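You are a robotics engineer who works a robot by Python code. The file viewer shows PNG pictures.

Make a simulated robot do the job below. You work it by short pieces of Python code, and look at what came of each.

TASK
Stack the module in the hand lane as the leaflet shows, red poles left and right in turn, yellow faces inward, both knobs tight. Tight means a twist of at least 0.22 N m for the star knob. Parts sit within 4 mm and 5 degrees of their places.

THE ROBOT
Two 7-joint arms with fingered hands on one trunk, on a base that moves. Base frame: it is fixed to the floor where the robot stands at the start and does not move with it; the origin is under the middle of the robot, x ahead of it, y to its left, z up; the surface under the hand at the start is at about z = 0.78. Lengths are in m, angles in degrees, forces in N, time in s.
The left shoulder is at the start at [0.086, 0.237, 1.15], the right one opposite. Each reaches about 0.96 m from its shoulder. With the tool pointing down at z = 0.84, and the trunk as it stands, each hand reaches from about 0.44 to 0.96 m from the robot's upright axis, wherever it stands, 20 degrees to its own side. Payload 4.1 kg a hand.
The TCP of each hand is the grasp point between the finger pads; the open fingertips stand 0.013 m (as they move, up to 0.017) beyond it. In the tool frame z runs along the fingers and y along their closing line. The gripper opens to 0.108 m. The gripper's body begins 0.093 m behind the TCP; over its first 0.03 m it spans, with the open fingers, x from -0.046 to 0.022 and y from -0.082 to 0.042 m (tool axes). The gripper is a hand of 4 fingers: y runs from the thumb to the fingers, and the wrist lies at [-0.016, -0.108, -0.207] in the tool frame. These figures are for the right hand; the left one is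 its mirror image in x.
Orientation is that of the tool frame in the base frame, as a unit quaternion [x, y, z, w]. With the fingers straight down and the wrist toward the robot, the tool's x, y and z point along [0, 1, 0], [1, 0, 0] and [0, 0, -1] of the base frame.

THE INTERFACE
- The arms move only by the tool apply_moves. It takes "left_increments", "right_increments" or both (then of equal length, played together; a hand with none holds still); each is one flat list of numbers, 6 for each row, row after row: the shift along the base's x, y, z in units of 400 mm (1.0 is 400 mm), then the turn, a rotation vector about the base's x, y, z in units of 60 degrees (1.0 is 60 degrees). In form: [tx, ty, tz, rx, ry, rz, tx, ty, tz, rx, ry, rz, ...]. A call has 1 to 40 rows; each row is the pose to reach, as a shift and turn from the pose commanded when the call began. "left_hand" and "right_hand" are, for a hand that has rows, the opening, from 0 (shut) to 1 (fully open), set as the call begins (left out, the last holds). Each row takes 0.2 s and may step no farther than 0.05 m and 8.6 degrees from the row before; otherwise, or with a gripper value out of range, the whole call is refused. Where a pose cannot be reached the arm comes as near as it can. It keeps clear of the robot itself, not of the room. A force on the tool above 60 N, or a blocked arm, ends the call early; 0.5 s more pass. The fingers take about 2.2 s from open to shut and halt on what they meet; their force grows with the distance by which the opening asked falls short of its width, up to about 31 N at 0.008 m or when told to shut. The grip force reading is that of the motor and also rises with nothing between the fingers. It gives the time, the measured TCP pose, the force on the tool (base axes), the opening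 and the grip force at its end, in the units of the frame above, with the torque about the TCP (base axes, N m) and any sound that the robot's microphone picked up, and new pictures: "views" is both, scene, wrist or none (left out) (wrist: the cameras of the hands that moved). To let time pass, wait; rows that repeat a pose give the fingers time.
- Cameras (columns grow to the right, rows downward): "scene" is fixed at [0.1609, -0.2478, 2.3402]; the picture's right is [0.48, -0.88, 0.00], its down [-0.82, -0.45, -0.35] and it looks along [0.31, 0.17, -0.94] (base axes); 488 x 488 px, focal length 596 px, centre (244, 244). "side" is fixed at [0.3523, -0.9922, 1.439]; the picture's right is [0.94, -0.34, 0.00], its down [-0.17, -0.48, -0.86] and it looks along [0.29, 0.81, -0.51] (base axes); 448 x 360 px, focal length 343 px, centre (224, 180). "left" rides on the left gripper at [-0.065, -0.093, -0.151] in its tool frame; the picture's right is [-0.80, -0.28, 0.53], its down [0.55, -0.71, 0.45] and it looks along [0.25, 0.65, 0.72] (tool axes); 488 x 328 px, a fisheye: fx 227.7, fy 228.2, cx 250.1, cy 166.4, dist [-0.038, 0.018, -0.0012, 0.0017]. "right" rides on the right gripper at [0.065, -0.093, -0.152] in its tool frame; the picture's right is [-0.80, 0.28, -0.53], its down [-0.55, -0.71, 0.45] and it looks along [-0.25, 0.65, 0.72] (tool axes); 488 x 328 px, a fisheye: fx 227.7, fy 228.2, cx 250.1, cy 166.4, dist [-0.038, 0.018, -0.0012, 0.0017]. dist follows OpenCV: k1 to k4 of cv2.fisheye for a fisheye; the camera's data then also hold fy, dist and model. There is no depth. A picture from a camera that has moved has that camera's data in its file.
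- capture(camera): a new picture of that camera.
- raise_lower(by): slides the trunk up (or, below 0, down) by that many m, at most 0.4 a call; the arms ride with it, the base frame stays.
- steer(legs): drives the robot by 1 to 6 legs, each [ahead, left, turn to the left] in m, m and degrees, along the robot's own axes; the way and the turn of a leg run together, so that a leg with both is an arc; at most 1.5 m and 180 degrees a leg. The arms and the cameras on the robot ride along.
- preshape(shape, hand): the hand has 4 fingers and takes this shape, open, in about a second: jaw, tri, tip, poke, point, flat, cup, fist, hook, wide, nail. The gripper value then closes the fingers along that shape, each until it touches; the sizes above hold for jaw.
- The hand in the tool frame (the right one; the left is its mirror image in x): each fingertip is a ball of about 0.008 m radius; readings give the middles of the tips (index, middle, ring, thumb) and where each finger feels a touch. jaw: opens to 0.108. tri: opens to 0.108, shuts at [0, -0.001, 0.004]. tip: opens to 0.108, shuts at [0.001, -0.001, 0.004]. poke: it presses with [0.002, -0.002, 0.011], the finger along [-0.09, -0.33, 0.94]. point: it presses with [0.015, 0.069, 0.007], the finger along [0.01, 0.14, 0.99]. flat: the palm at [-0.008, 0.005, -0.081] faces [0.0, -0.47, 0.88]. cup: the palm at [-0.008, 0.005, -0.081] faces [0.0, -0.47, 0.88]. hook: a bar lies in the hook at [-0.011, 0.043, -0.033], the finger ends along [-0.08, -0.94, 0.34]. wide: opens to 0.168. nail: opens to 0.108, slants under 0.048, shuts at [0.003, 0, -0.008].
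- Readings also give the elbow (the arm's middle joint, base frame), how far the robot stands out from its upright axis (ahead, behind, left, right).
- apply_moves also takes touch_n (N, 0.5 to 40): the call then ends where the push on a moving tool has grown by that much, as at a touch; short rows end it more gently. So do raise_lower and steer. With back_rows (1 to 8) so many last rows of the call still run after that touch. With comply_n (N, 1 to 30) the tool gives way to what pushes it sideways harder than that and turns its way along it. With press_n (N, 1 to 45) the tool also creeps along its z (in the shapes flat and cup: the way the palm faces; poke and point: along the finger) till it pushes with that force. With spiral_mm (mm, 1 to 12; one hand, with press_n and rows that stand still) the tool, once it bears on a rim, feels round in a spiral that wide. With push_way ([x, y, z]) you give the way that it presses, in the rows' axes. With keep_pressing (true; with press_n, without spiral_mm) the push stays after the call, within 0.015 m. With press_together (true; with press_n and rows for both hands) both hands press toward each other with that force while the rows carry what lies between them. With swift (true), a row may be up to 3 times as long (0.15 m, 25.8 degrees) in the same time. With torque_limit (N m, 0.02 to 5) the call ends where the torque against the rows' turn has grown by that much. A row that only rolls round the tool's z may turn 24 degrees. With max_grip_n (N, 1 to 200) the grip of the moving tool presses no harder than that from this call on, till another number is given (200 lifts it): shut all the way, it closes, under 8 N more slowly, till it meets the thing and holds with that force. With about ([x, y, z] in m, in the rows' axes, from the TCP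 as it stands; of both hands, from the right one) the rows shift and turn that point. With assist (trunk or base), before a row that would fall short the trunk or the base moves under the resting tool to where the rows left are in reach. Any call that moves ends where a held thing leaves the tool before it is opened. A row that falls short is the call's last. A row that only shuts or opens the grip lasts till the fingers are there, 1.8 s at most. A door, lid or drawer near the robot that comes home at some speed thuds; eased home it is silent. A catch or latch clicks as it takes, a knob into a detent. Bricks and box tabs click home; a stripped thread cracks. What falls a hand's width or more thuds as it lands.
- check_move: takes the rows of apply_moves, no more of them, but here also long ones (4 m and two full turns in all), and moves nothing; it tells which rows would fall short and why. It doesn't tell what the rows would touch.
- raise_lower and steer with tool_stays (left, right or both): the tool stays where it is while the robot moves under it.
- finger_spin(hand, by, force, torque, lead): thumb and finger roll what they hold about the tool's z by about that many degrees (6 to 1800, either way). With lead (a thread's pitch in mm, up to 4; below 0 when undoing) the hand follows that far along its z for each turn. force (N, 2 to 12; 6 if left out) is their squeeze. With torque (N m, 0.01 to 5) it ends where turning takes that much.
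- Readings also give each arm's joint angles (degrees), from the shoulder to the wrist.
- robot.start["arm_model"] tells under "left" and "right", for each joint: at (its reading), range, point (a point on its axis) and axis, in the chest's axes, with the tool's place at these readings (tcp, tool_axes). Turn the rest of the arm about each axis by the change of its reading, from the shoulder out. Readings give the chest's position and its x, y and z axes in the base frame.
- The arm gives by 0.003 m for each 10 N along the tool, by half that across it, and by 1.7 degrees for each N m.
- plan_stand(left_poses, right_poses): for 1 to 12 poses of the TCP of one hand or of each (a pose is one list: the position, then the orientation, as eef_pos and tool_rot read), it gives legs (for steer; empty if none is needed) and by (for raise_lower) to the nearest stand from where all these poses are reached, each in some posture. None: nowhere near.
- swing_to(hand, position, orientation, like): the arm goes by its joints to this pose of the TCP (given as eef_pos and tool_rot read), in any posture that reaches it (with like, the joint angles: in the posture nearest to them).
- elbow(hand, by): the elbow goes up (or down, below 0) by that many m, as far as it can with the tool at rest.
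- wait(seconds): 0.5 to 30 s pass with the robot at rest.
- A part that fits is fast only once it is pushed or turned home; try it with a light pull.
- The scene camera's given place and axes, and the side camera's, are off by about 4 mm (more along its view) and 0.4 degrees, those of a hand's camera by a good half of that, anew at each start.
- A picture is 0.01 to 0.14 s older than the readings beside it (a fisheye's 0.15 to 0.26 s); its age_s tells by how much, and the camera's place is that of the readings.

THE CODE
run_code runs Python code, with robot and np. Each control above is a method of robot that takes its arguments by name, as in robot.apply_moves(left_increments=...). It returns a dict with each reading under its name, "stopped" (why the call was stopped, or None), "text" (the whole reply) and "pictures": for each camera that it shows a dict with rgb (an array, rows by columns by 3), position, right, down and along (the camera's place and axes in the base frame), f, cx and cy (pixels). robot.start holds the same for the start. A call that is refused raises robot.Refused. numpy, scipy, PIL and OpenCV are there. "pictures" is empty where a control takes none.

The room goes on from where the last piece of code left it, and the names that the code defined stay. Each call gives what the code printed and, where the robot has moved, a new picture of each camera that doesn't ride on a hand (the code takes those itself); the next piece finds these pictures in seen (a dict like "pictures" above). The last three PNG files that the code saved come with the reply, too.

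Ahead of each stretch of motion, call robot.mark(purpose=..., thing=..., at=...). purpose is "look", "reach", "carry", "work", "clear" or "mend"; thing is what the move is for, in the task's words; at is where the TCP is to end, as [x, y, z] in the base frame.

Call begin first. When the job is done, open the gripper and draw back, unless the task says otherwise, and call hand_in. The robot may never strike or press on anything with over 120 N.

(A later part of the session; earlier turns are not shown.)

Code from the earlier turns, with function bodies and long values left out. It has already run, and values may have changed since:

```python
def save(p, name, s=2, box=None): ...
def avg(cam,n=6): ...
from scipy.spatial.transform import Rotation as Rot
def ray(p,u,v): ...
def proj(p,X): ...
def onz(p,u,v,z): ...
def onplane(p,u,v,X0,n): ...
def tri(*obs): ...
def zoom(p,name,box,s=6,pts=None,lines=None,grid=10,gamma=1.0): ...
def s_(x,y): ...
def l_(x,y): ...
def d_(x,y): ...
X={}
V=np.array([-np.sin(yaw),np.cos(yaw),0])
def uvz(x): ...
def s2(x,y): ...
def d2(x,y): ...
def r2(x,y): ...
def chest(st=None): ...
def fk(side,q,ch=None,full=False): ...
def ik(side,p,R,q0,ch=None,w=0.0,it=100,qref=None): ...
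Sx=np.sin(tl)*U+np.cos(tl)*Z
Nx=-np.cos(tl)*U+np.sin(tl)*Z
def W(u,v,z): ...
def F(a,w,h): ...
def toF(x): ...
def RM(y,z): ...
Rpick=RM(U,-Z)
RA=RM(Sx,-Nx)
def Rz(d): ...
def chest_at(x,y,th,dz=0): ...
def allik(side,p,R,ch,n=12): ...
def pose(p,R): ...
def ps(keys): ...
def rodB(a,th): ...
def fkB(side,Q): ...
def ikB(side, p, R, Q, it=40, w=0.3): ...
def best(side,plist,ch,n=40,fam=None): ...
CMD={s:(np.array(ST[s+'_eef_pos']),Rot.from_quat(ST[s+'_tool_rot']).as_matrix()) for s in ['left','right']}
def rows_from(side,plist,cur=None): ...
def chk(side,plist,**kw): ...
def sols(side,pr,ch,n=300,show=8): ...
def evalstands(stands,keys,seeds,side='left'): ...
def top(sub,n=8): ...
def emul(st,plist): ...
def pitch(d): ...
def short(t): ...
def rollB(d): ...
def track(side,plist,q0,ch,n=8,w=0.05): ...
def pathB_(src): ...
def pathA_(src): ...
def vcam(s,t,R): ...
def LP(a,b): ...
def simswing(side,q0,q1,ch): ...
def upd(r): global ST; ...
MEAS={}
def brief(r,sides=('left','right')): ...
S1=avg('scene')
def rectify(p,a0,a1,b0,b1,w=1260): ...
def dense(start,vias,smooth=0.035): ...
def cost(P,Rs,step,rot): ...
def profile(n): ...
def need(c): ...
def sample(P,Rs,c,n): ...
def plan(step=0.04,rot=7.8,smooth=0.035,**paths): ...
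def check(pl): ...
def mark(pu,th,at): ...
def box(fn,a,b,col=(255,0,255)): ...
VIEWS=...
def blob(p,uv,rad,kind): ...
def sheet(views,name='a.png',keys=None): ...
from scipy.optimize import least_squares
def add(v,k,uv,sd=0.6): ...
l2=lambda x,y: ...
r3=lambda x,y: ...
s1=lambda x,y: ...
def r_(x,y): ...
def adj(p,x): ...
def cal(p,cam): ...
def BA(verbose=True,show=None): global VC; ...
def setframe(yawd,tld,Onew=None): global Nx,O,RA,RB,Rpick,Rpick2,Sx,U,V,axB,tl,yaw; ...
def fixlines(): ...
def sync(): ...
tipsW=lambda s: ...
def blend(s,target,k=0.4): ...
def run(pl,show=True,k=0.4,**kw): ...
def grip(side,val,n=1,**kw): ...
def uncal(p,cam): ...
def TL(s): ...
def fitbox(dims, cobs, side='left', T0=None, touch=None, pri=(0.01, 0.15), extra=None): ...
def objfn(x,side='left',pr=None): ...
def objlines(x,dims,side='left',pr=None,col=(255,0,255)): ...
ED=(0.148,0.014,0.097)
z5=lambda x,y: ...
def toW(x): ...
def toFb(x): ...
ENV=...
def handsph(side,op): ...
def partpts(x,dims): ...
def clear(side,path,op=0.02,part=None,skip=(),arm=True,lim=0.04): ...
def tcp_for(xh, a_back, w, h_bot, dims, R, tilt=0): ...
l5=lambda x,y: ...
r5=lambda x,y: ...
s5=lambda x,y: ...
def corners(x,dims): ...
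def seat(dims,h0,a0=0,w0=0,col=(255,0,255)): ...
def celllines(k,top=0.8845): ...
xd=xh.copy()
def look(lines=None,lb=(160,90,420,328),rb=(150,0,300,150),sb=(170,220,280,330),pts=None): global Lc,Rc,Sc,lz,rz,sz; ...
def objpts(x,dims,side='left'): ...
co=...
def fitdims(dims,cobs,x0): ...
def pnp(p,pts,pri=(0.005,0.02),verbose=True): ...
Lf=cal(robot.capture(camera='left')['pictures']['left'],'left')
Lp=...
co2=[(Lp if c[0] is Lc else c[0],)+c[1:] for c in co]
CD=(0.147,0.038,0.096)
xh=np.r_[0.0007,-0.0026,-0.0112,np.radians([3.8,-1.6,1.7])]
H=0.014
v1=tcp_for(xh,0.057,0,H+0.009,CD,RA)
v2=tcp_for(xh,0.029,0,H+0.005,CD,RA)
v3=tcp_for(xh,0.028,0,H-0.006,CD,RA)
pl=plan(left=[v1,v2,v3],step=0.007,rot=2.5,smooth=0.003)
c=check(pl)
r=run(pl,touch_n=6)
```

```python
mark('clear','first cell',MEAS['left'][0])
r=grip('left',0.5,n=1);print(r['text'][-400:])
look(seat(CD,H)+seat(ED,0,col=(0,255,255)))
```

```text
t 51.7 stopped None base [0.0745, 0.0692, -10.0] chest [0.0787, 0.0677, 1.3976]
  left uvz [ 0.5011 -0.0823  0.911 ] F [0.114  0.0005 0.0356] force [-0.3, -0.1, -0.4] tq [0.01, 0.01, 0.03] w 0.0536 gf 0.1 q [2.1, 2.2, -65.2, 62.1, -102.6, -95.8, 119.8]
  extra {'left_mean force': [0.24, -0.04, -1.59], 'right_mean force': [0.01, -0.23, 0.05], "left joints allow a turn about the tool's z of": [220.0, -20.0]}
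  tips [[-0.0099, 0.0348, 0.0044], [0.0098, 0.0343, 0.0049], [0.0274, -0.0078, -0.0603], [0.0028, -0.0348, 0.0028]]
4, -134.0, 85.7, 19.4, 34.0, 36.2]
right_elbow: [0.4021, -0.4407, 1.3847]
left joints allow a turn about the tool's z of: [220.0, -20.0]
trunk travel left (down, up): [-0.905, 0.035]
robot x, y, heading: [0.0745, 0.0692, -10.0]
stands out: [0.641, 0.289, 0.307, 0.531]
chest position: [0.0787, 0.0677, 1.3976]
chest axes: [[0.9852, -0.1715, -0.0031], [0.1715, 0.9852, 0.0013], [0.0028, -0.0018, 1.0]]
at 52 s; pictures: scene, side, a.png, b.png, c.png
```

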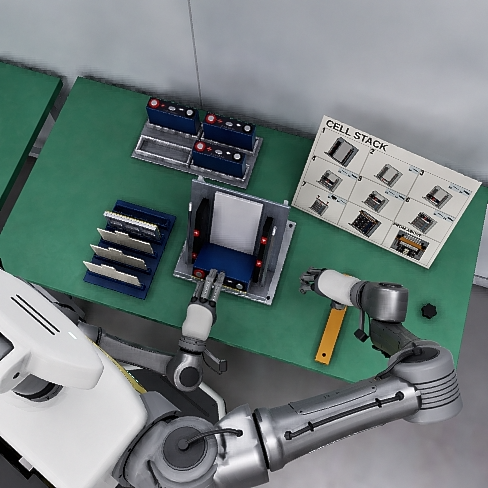

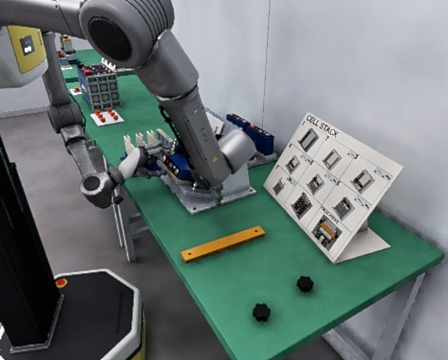

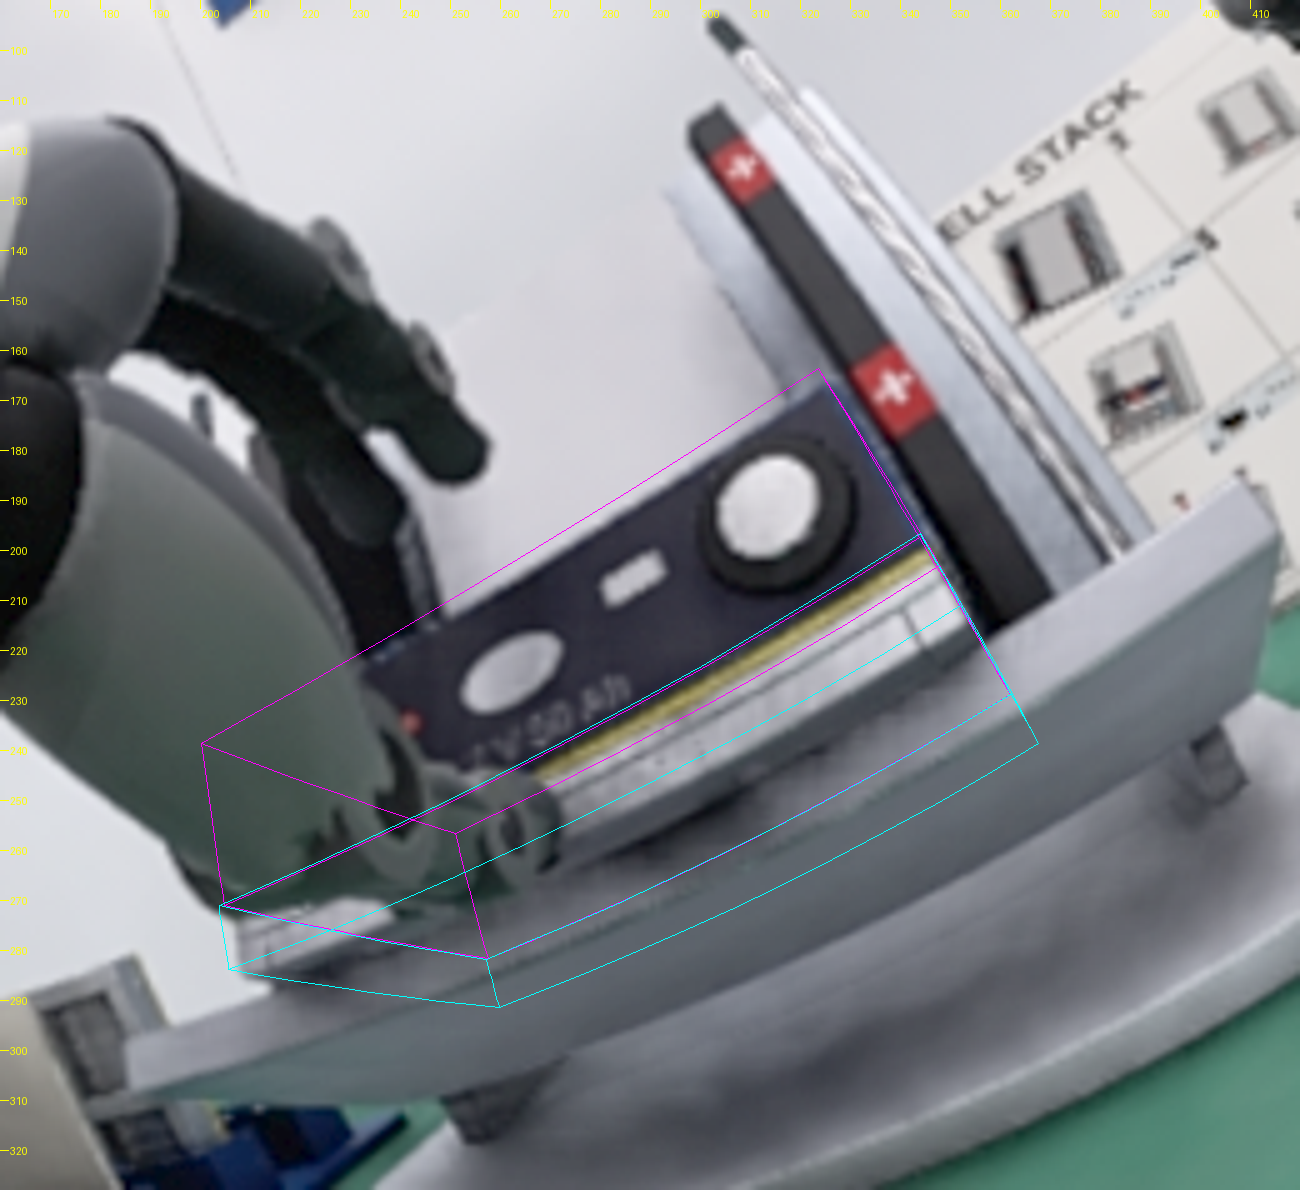

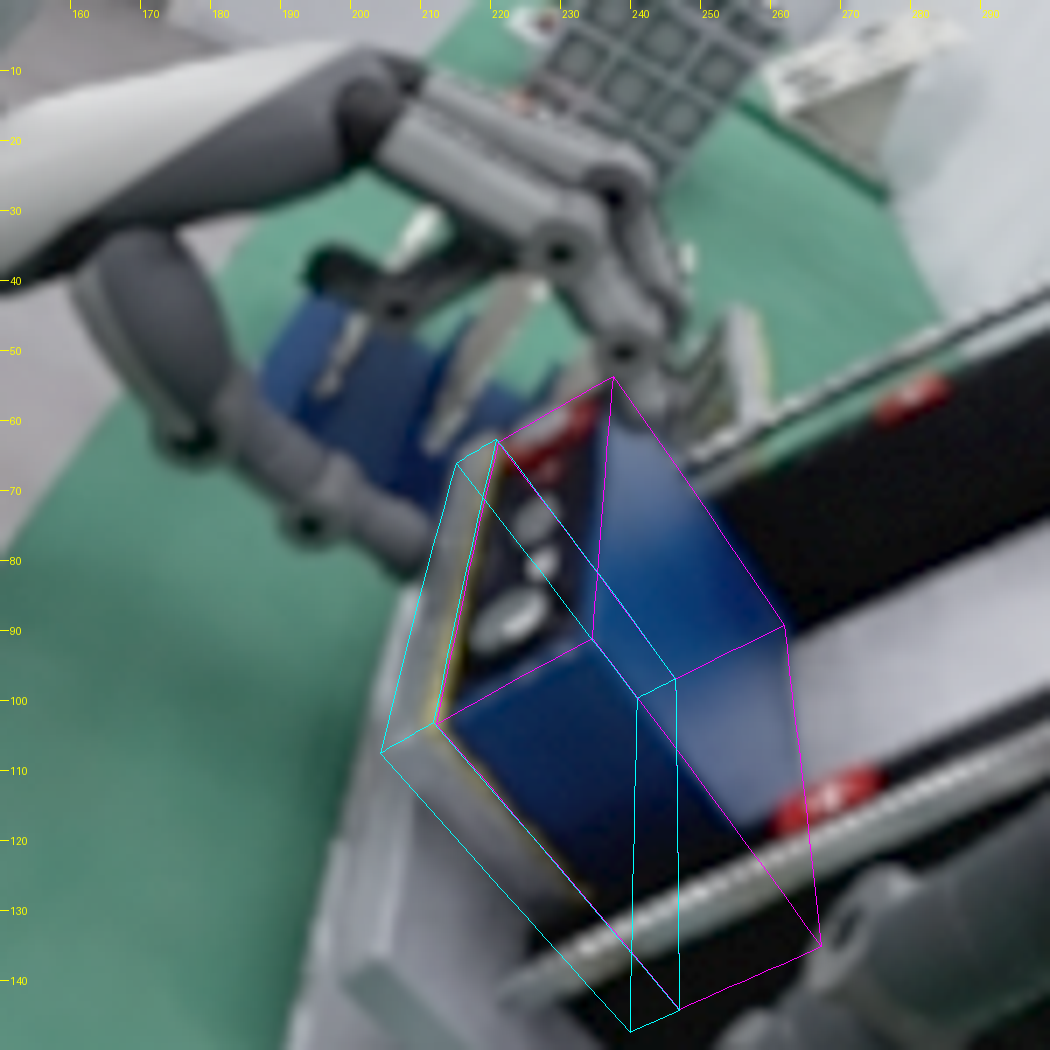

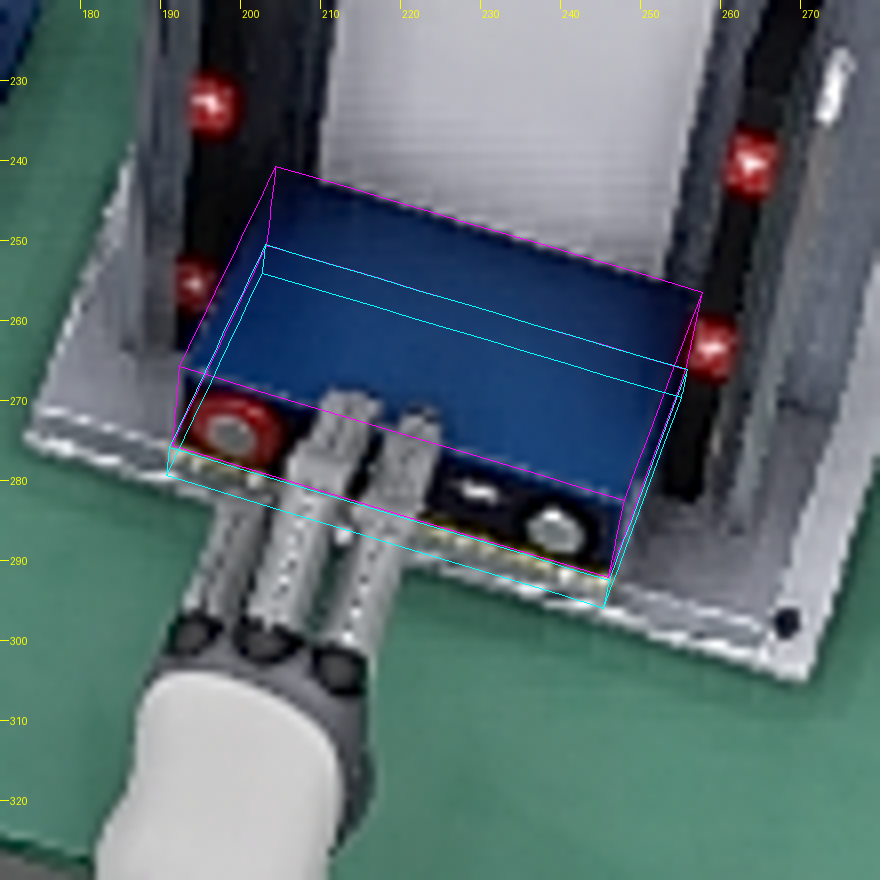

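```python
H=0.052;ENV['stack']=('F',(0,-0.074,0),(0.102,0.074,H))
sync();p0,R0_=CMD['left']
tS=W(0.558,0.1975,0.932)
pl=plan(left=[(p0+0.035*Nx+0.005*Sx,R0_),(F(0.16,0.11,0.12),pitch(-22)@RA),(W(0.545,0.19,0.985),pitch(10)@Rpick),(tS,Rpick)],smooth=0.02)
c=check(pl);cl=clear('left',pl['left'],0.04,None);print(len(pl['left']),c,cl)
assert c.startswith('every')
mark('reach','first spacer',W(0.558,0.1975,0.895))
r=run(pl,left_hand=0.24);print(r['left_fingertips'])
L8=cal(avg('left',6),'left');R8=cal(avg('right',6),'right');S8=cal(avg('scene',4),'scene');D8=cal(avg('side',4),'side')
zoom(L8,'a.png',(190,150,420,328),5.5,gamma=0.9,pts=tipsW('left'));zoom(D8,'b.png',(115,120,185,175),14);zoom(S1,'c.png',(75,215,165,300),11)
```

```text
12 every row is in reach {'hand-floor': (np.float64(17.7), np.float64(0.0)), 'hand-E1': (np.float64(38.3), np.float64(1.0)), 'hand-S2': (np.float64(26.6), np.float64(1.0)), 'hand-S3': (np.float64(30.2), np.float64(1.0)), 'hand-stack': (np.float64(-1.0), np.float64(0.0)), 'q_end': [-15.0, 35.0, -32.0, 132.0, -12.0, -81.0, 62.0], 'minmargin': 7}
t 55.2 stopped None base [0.0745, 0.0692, -10.0] chest [0.0787, 0.0698, 1.3973]
  left uvz [0.5602 0.1976 0.9294] F [0.068  0.2805 0.077 ] force [0.1, -0.5, 0.3] tq [0.02, -0.03, 0.01] w 0.0268 gf 0.1 q [-12.4, 40.4, -36.3, 132.6, -10.9, -82.2, 68.7]
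  extra {"left joints allow a turn about the tool's z of": [320.0, -80.0]}
  err left [ 2.1  0.5 -2.6] [0.2  0.43 0.13]
[[-0.0094, 0.0197, 0.0042], [0.0101, 0.0208, 0.0035], [0.0274, -0.0078, -0.0603], [0.0015, -0.021, 0.0027]]
at 55 s; pictures: scene, side, a.png, b.png, c.png
```

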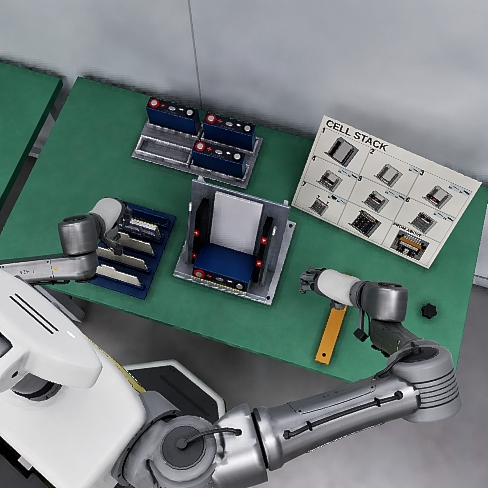

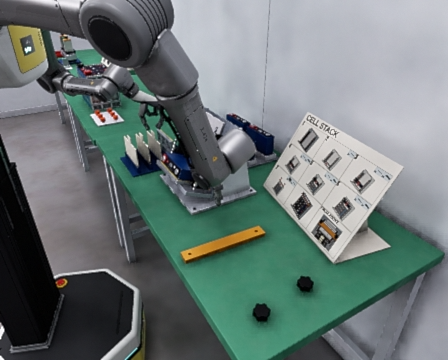

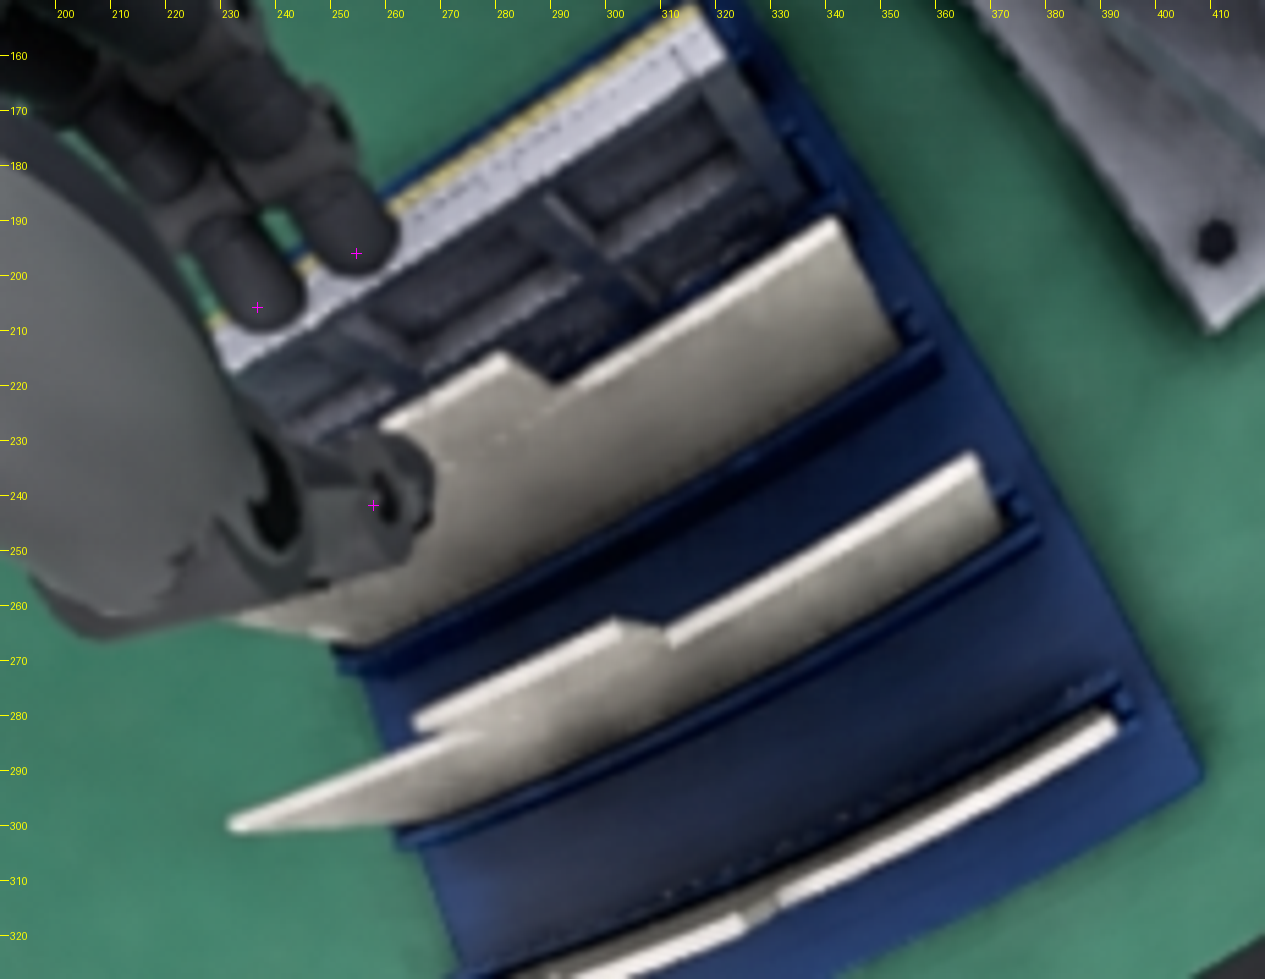

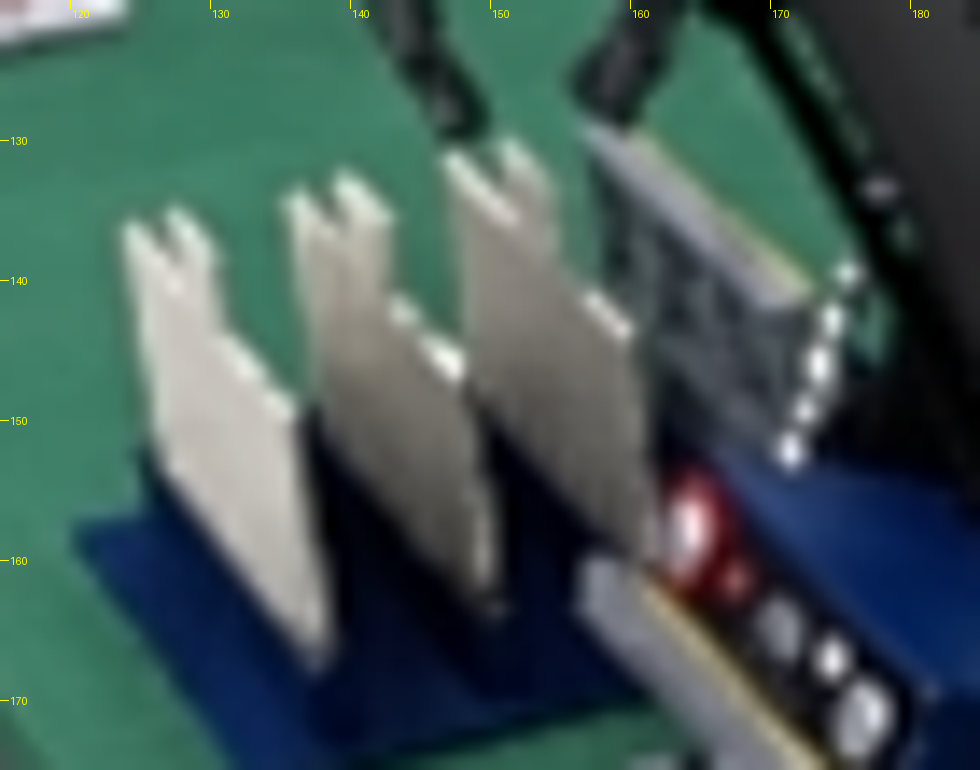

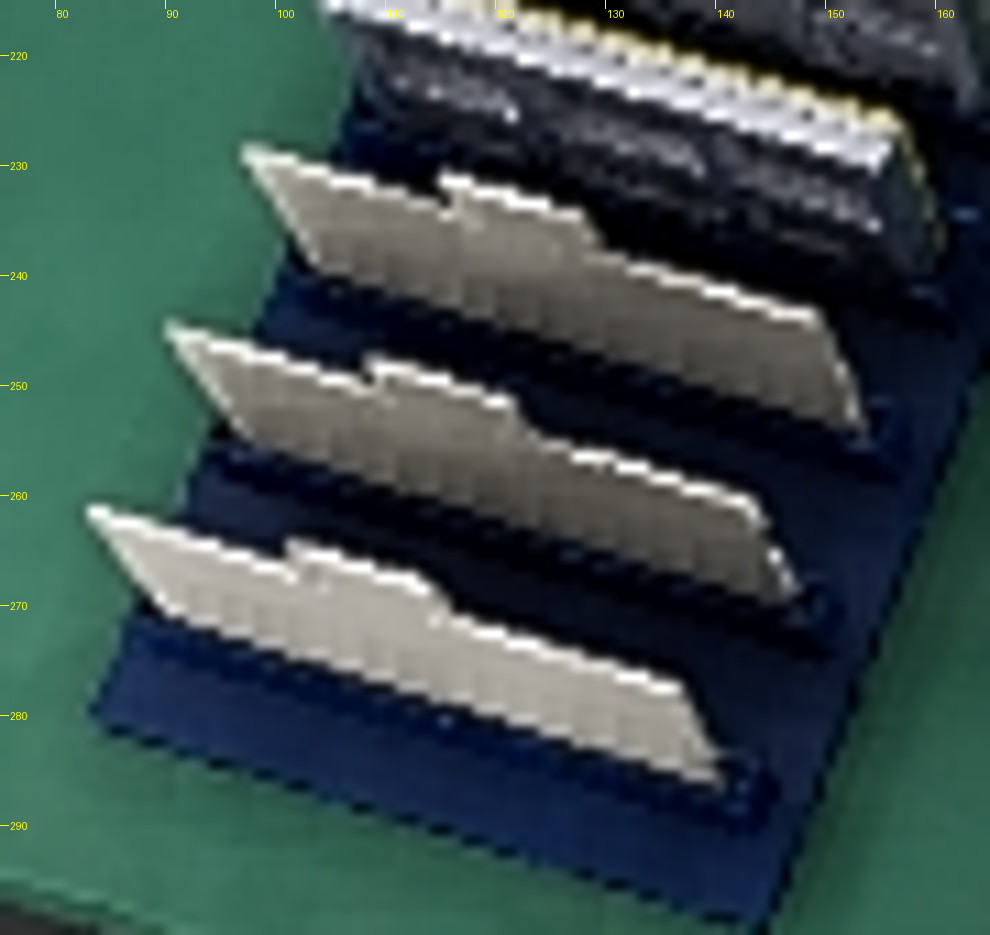

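```python
VIEWS['L8']=(uncal(L8,'left'),'left');VIEWS['D8']=(uncal(D8,'side'),'side')
for k,xy in {'S3R':(836,220),'S3tR':(503,357),'S2R':(973,457),'S2tR':(619,626),'S2tL':(414,722),'S2L':(229,825),'S1R':(1114,722),'S1tR':(742,922),'E1fr':(694,3),'E1nr':(728,58),'boltFL':(1215,242)}.items(): add('L8',k,(190+xy[0]/5.5,150+xy[1]/5.5),0.4)
for k,xy in {'S3tL':(441,178),'S3tR':(586,216),'S2tL':(367,362),'S2tR':(514,402),'S1tL':(289,545),'S1tR':(429,582)}.items(): add('S',k,(75+xy[0]/11,215+xy[1]/11),0.5)
for k,xy in {'S1tL':(174,212),'S1tR':(218,255),'S2tL':(340,178),'S2tR':(392,218),'S3tL':(508,143),'S3tR':(553,190),'S1L':(128,226),'S1R':(295,412),'S2L':(292,195),'S2R':(460,368),'S3L':(448,152),'S3R':(630,330)}.items(): add('D8',k,(115+xy[0]/14,120+xy[1]/14),0.5)
add('L2','S3tR',l2(672,905),0.5)
BA(show=['S','E1','rod','dot','floor'])
```

```text
scene [-1.3  2.5 -8.2] [0.13 0.15 0.12]
side [ 0.8 -0.   0.5] [-0.03 -0.22 -0.2 ]
left [ 1.9 -3.5 -1.8] [ 0.07  0.15 -0.08]
right [0.4 2.3 0.5] [ 0.04 -0.01 -0.03]
S rms 0.33 []
D rms 0.31 []
L0 rms 0.41 [('E1nl', [-1.5, -0.4])]
L1 rms 0.14 []
L2 rms 0.29 []
R0 rms 0.33 []
R1 rms 0.19 []
R2 rms 0.08 []
R3 rms 0.3 []
L3 rms 0.31 []
L5 rms 0.52 []
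R5 rms 0.29 []
S5 rms 0.28 []
L8 rms 0.13 []
D8 rms 0.19 []
E1fl [0.6127 0.271  0.8842] [0.0014 0.3539 0.0579] [1.  1.4 1.9]
E1fr [0.6124 0.1224 0.8842] [0.0016 0.2053 0.0578] [1.  0.8 1.8]
E1nl [0.5984 0.2707 0.884 ] [0.0142 0.3535 0.0517] [1.  1.7 2.2]
E1nr [0.5982 0.1229 0.8834] [0.0142 0.2057 0.051 ] [0.9 0.8 1.7]
S1L [0.4613 0.2712 0.8837] [ 0.1387  0.3541 -0.0058] [1.2 1.3 2.5]
S1R [0.4613 0.1229 0.8857] [ 0.1395  0.2057 -0.004 ] [0.9 0.9 2.1]
S1tL [0.4608 0.2146 0.9096] [0.15   0.2975 0.0175] [1.4 2.1 2.9]
S1tR [0.4615 0.1786 0.9105] [0.1497 0.2615 0.0186] [1.  1.1 2.5]
S2L [0.5097 0.2716 0.8834] [0.0946 0.3545 0.0141] [1.  1.3 1.8]
S2R [0.5094 0.1231 0.887 ] [0.0964 0.206  0.0172] [0.9 0.9 2.1]
S2tL [0.5093 0.2143 0.9096] [0.1059 0.2972 0.0378] [1.  1.7 2.9]
S2tR [0.5093 0.1784 0.9102] [0.1062 0.2613 0.0383] [1.  1.3 2.8]
S3L [0.556  0.2708 0.887 ] [0.054  0.3536 0.0368] [1.3 1.3 2.6]
S3R [0.5568 0.123  0.887 ] [0.0533 0.2059 0.0371] [0.8 0.8 1.5]
S3tL [0.5568 0.2149 0.9097] [0.0628 0.2978 0.0577] [1.5 2.1 2.9]
S3tR [0.5569 0.1787 0.9105] [0.0631 0.2616 0.0584] [0.9 0.9 1.6]
dotL1 [0.5632 0.0017 0.8795] [0.0443 0.0846 0.0329] [0.7 0.8 1.3]
dotL3 [0.598  0.0017 0.9559] [0.0447 0.0846 0.1168] [0.7 0.8 1.3]
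dotR2 [ 0.5808 -0.1679  0.9185] [ 0.0446 -0.085   0.0757] [0.6 0.7 1.1]
dotR4 [ 0.6149 -0.1674  0.9958] [ 0.0459 -0.0845  0.1602] [0.6 0.7 1.1]
floorFL [0.5124 0.0403 0.865 ] [ 0.0844  0.1232 -0.0015] [1.  1.3 1.5]
floorFR [ 0.5137 -0.2072  0.8647] [ 0.0832 -0.1244 -0.0012] [0.8 0.8 1. ]
floorFRb [ 0.5076 -0.2065  0.8539] [ 0.0842 -0.1236 -0.0136] [0.9 0.8 1. ]
rodLbot [0.5468 0.0211 0.852 ] [0.0478 0.104  0.0011] [1.  1.1 1.6]
rodLtop [0.6354 0.0225 1.0474] [0.0489 0.1054 0.2156] [1.  1.2 1.4]
rodRbot [ 0.5465 -0.1887  0.8519] [ 0.048  -0.1058  0.0008] [0.9 1.2 1.5]
rodRtop [ 0.6348 -0.188   1.0477] [ 0.0496 -0.1051  0.2156] [0.8 1.  1.2]
at 55 s; pictures: none, as the robot has not moved
```

```python
SD=(0.148,0.003,0.097)
for k,u in (('S1',0.4613),('S2',0.5094),('S3',0.5568)): ENV[k]=('W',(u-0.002,0.123,0.78),(u+0.002,0.271,0.885));ENV[k+'t']=('W',(u-0.002,0.178,0.78),(u+0.002,0.215,0.911))
blend('left',CMD['left'],0.5)
tg=W(0.558,0.1963,0.9005)
r=run(plan(left=[(tg,Rpick)],step=0.014))
r=grip('left',0.0,n=1);print(r.get('left_touch'))
del ENV['S3'],ENV['S3t']
pg=MEAS['left'];xh=np.r_[0.0005,-0.001,0.0165,0,0,0]
mark('carry','first spacer',F(0.11,0,0.054))
r=run(plan(left=[(CMD['left'][0]+[0,0,0.11],Rpick)],step=0.03));print(r.get('left_touch'),r['left_fingertips'])
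L9=cal(avg('left',4),'left');zoom(L9,'a.png',(160,90,420,328),5,gamma=0.8,lines=objlines(xh,SD))
```

```text
t 56.3 stopped None base [0.0745, 0.0692, -10.0] chest [0.0787, 0.0698, 1.3973]
  left uvz [0.5576 0.1961 0.9017] F [0.0587 0.279  0.0508] force [1.2, -0.6, 0.5] tq [0.03, 0.01, -0.06] w 0.0268 gf 0.0 q [-14.0, 38.9, -37.2, 128.1, -14.0, -77.0, 69.8]
  extra {"left joints allow a turn about the tool's z of": [100.0, -80.0]}
  err left [-0.3 -0.3  1.2] [-0.06 -0.25  0.22]
t 58.0 stopped None base [0.0745, 0.0692, -10.0] chest [0.0788, 0.0698, 1.3973]
  left uvz [0.5569 0.196  0.9011] F [0.0591 0.2789 0.0499] force [0.6, 0.3, 1.2] tq [-0.01, -0.02, 0.0] w 0.0002 gf 30.6 q [-14.0, 38.9, -37.2, 128.0, -14.1, -76.9, 69.9]
  extra {'left_mean force': [-0.05, 0.01, 0.04], 'left_touch': [[-0.0088, -0.001, 0.0043], [0.0098, 0.0007, 0.0027], None, [-0.0005, -0.0027, 0.0019]], 'right_mean force': [-0.05, -0.18, 0.13], "left joints allow a turn about the tool's z of": [100.0, -80.0]}
  tips [[-0.0084, 0.0053, 0.005], [0.0096, 0.005, 0.0027], [0.0275, -0.0076, -0.062], [-0.0014, -0.0085, 0.0034]]
[[-0.0088, -0.001, 0.0043], [0.0098, 0.0007, 0.0027], None, [-0.0005, -0.0027, 0.0019]]
t 59.6 stopped None base [0.0744, 0.0691, -10.0] chest [0.0787, 0.0699, 1.3993]
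  left uvz [0.5576 0.1954 1.0097] F [0.1038 0.2783 0.1489] force [0.3, -0.5, -0.9] tq [-0.01, 0.0, 0.04] w 0.0002 gf 30.7 q [-11.2, 32.0, -27.2, 144.2, -8.2, -96.5, 55.0]
  extra {'left_touch': [[-0.0087, 0.0002, 0.0038], [0.009, -0.001, 0.0036], None, [-0.0012, -0.0027, 0.003]], "left joints allow a turn about the tool's z of": [0.0, -60.0]}
  err left [-0.1 -0.9 -1.3] [-0.06 -0.25  0.13]
[[-0.0087, 0.0002, 0.0038], [0.009, -0.001, 0.0036], None, [-0.0012, -0.0027, 0.003]] [[-0.0093, 0.0047, 0.0043], [0.0085, 0.0055, 0.0031], [0.0266, -0.0043, -0.0709], [-0.0014, -0.0085, 0.0034]]
at 60 s; pictures: scene, side, a.png
```

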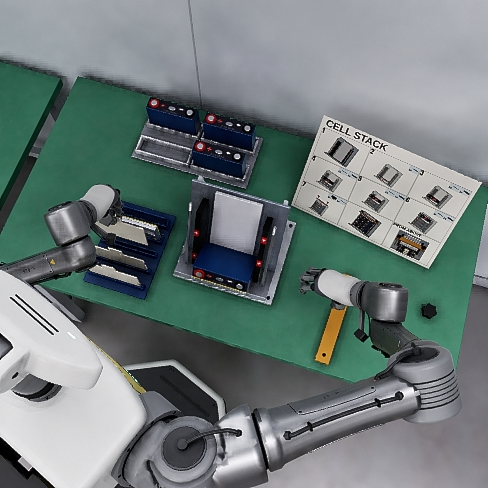

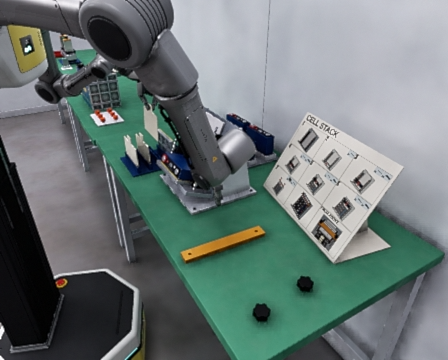

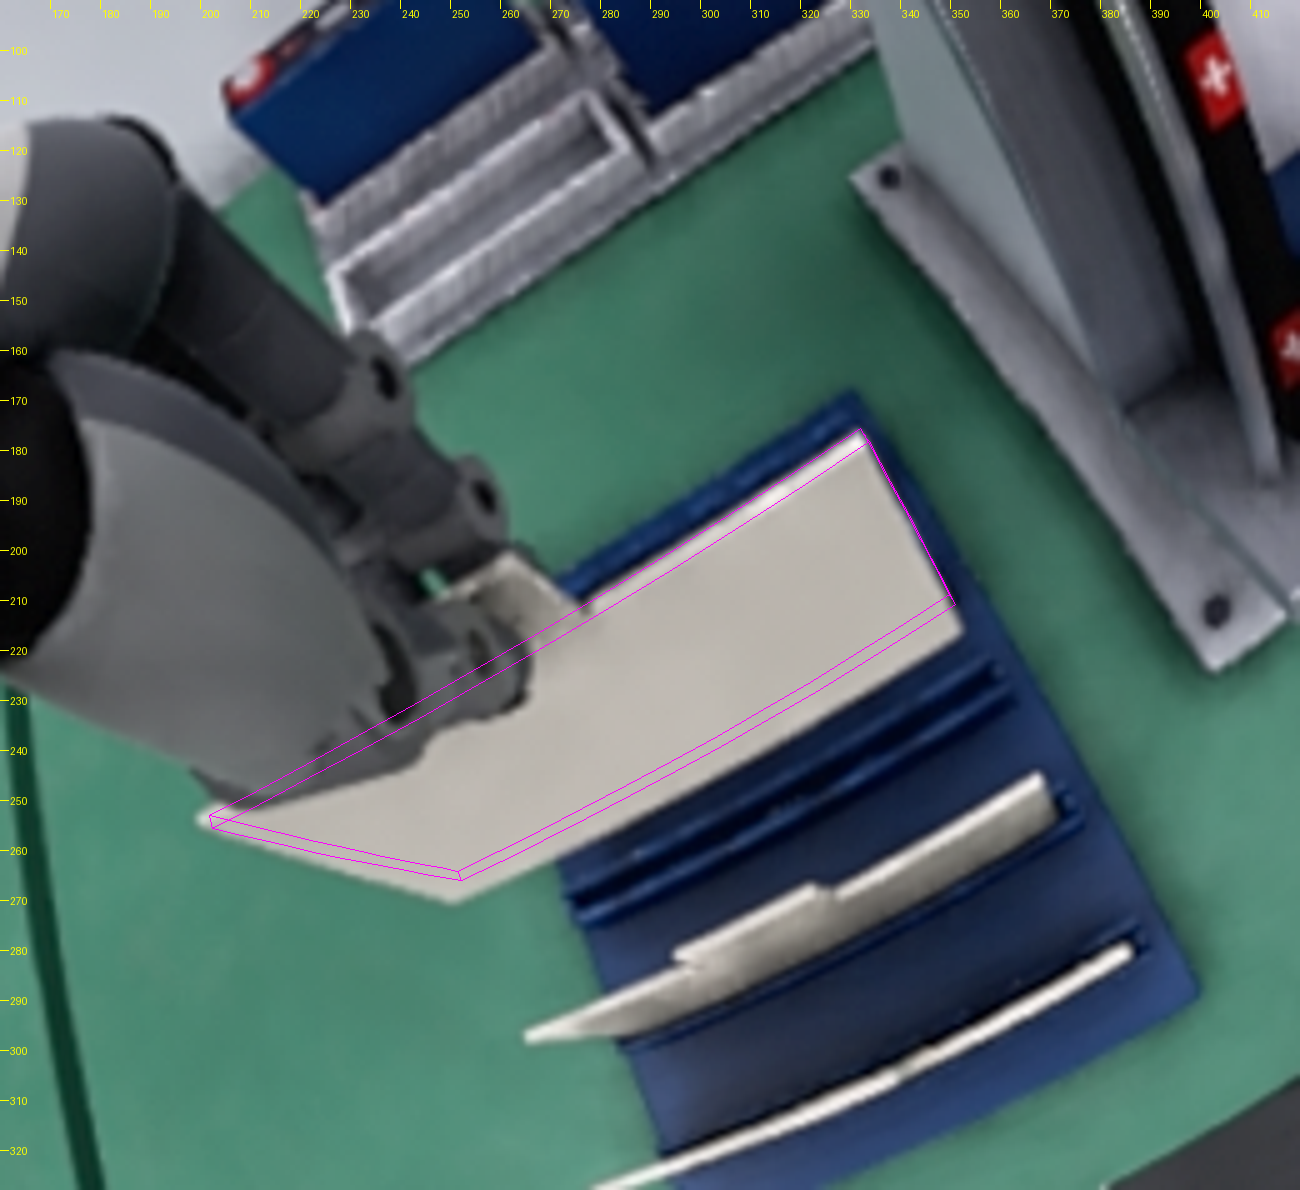

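```python
xd=np.r_[0.001,-0.002,0.0155,np.radians([7,0,0])]
end=tcp_for(xd,0.058,0,H+0.016,SD,RA)
pl=plan(left=[(W(0.52,0.185,1.005),pitch(22)@Rpick),(F(0.205,0.15,0.115),pitch(-12)@RA),(F(0.195,0.02,0.095),pitch(3)@RA),end],smooth=0.02,step=0.035,rot=7)
c=check(pl);cl=clear('left',pl['left'],0.003,(xd,SD));print(len(pl['left']),c,cl)
assert c.startswith('every') and cl['part-rodL'][0]>12 and cl.get('part-S2t',[99])[0]>5
r=run(pl);print(r['left_fingertips'],r.get('left_touch'))
look(pts=objpts(xd,SD))
```

```text
15 every row is in reach {'part-gL': (np.float64(14.7), np.float64(1.0)), 'part-gR': (np.float64(15.0), np.float64(1.0)), 'part-rodL': (np.float64(22.8), np.float64(0.96)), 'part-rodR': (np.float64(28.1), np.float64(1.0)), 'part-S2': (np.float64(34.1), np.float64(0.0)), 'part-stack': (np.float64(16.4), np.float64(1.0)), 'part-S2t': (np.float64(28.3), np.float64(0.41)), 'q_end': [-10.0, 1.0, -56.0, 74.0, -121.0, -85.0, 115.0], 'minmargin': 0}
t 63.9 stopped None base [0.0745, 0.0691, -10.0] chest [0.0778, 0.0669, 1.398]
  left uvz [ 0.4618 -0.0839  0.9662] F [ 0.1727 -0.001   0.0693] force [-1.0, 0.7, 0.0] tq [0.02, 0.02, 0.0] w 0.0002 gf 31.4 q [-11.9, -0.3, -53.3, 75.4, -123.8, -82.4, 115.8]
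  extra {'left_touch': [[-0.0086, -0.0001, 0.0036], [0.0093, -0.0004, 0.0033], None, [-0.0014, -0.0029, 0.0026]], "left joints allow a turn about the tool's z of": [80.0, -20.0]}
  err left [-2.  -0.4  0.6] [-0.08  0.21 -0.08]
[[-0.0093, 0.0047, 0.0043], [0.0085, 0.0055, 0.0031], [0.0266, -0.0043, -0.0709], [-0.0014, -0.0085, 0.0034]] [[-0.0086, -0.0001, 0.0036], [0.0093, -0.0004, 0.0033], None, [-0.0014, -0.0029, 0.0026]]
at 64 s; pictures: scene, side, a.png, b.png, c.png
```

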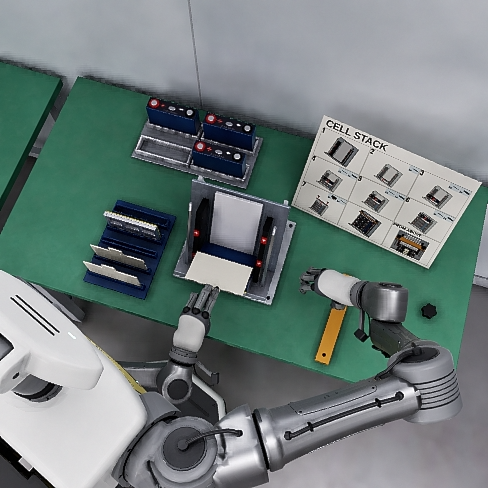

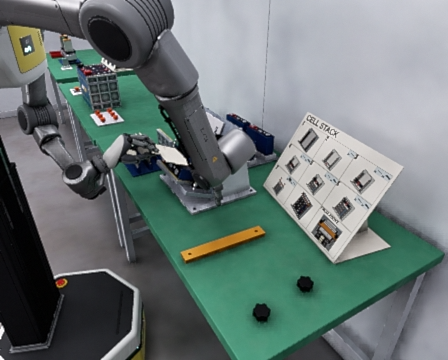

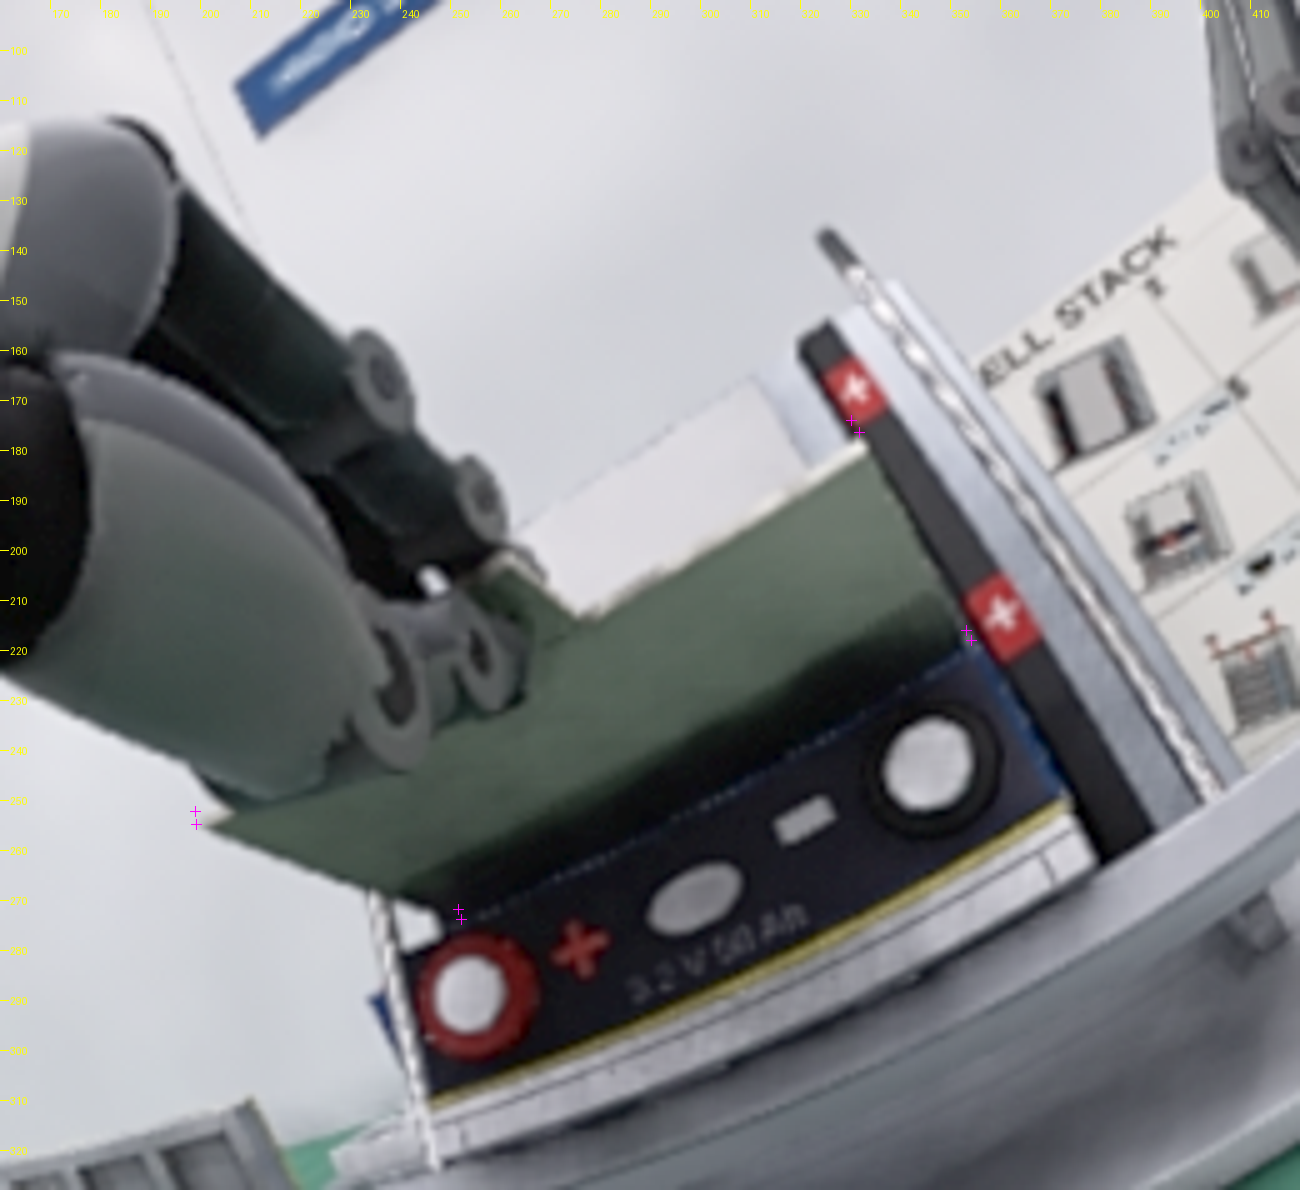

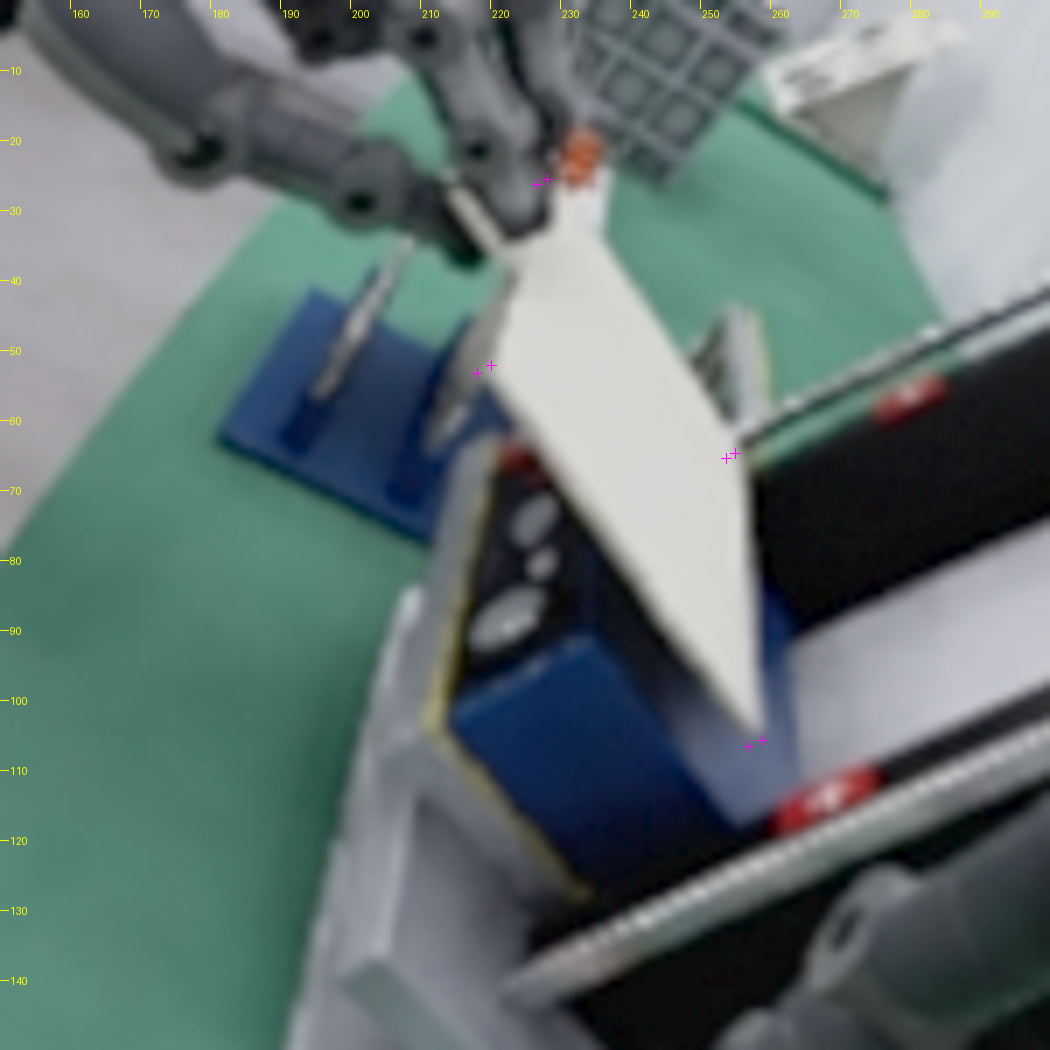

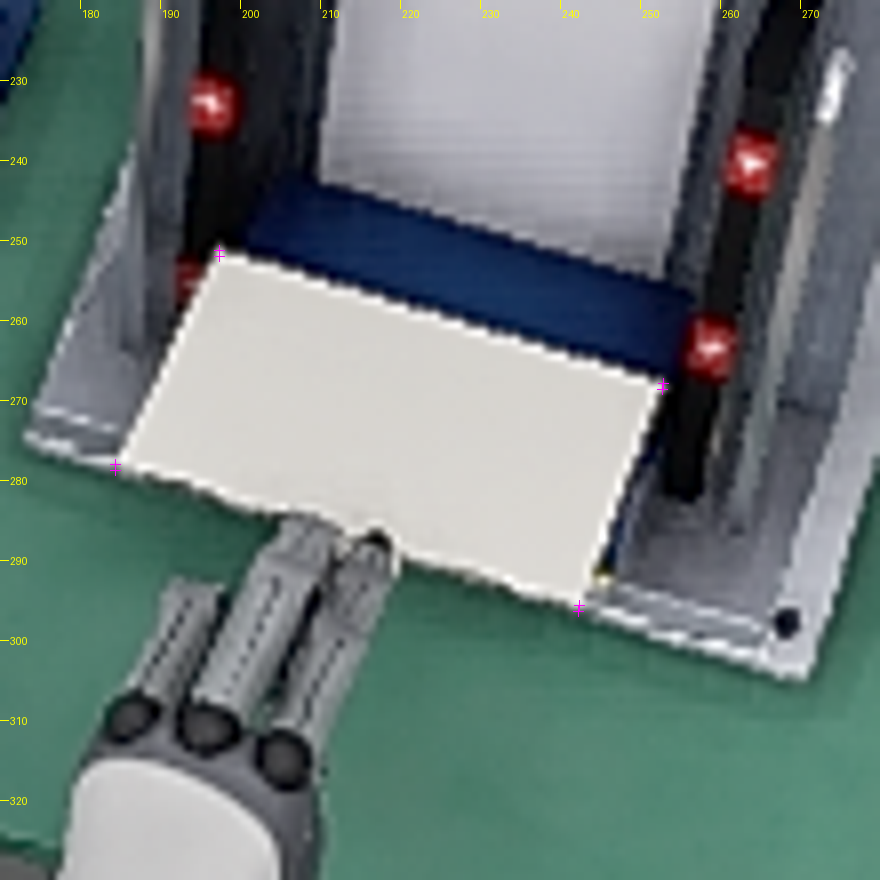

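```python
Lp=pnp(Lc,[(X['rodRtop'],lz(826,232)),(X['dotR4'],lz(856,389)),(X['dotR2'],lz(1002,613)),(X['gRin'],lz(796,345))],pri=(0.003,0.003))
co=[(Lp,(-1,1,0),*lz(862,437)),(Lp,(-1,-1,0),*lz(869,449)),(Lp,(1,-1,0),*lz(200,827)),(Rc,(-1,1,0),*rz(493,365)),(Rc,(-1,1,1),*rz(764,738)),(Rc,(1,1,1),*rz(742,452)),
(Sc,(1,1,1),*sz(217,247)),(Sc,(-1,1,1),*sz(664,381)),(Sc,(-1,1,0),*sz(584,602)),(Sc,(1,1,0),*sz(118,464))]
xh=fitbox(SD,co,T0=xd,pri=(0.003,0.05));corners(xh,SD)
assert np.abs(xh[:3]-xd[:3]).max()<0.004
H=0.0525
v1=tcp_for(xh,0.048,0,H+0.007,SD,RA);v2=tcp_for(xh,0.012,0,H+0.003,SD,RA);v3=tcp_for(xh,0.002,0,H+0.001,SD,RA)
pl=plan(left=[v1,v2,v3],step=0.007,rot=2.5,smooth=0.004)
c=check(pl);print(len(pl['left']),c)
assert c.startswith('every')
mark('carry','first spacer',v3[0])
r=run(pl,touch_n=4);corners(xh,SD);print(r.get('left_touch'))
look(objlines(xh,SD))
```

```text
cam shift (a,w,h) mm [-0.2 -0.2  0.1] rot deg [ 0.05  0.   -0.  ] res [-0.4  0.3 -0.1 -0.1  0.2 -0.   0.2 -0.2]
in hand mm [ 1.1 -3.4 16.5] deg [5.79 0.37 0.61] sd [0.3 0.3 0.3] [0.39 0.23 0.22] res [-1.2 -1.2 -0.8 -0.9 -0.8  0.2 -1.5  3.7  0.6  1.8 -0.2  0.   0.3 -0.4 -0.3 -0.6 -1.   0.8 -0.5 -0.1]
(-1, -1, 0) [155.5 -73.9  65.6]
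(1, -1, 0) [156.3  74.1  67.1]
(-1, -1, 1) [ 58.5 -73.4  67.3]
(1, -1, 1) [59.3 74.6 68.8]
11 every row is in reach
t 66.9 stopped None base [0.0745, 0.0692, -10.0] chest [0.0782, 0.0668, 1.398]
  left uvz [ 0.5077 -0.0837  0.9309] F [ 0.1162 -0.0008  0.0564] force [0.8, 0.8, 0.1] tq [0.0, -0.05, 0.0] w 0.0002 gf 30.8 q [-6.9, -0.7, -49.9, 67.8, -120.7, -82.0, 121.6]
  extra {'left_touch': [[-0.0082, -0.0006, 0.004], [0.0075, -0.0002, 0.0032], None, [-0.0013, -0.0027, 0.0031]], "left joints allow a turn about the tool's z of": [80.0, -20.0]}
  err left [-0.5  0.  -0.1] [-0.07  0.11  0.05]
(-1, -1, 0) [ 99.4 -73.9  53.2]
(1, -1, 0) [99.5 74.1 53.1]
(-1, -1, 1) [  2.4 -73.8  53. ]
(1, -1, 1) [ 2.5 74.2 52.9]
[[-0.0082, -0.0006, 0.004], [0.0075, -0.0002, 0.0032], None, [-0.0013, -0.0027, 0.0031]]
at 67 s; pictures: scene, side, a.png, b.png, c.png
```

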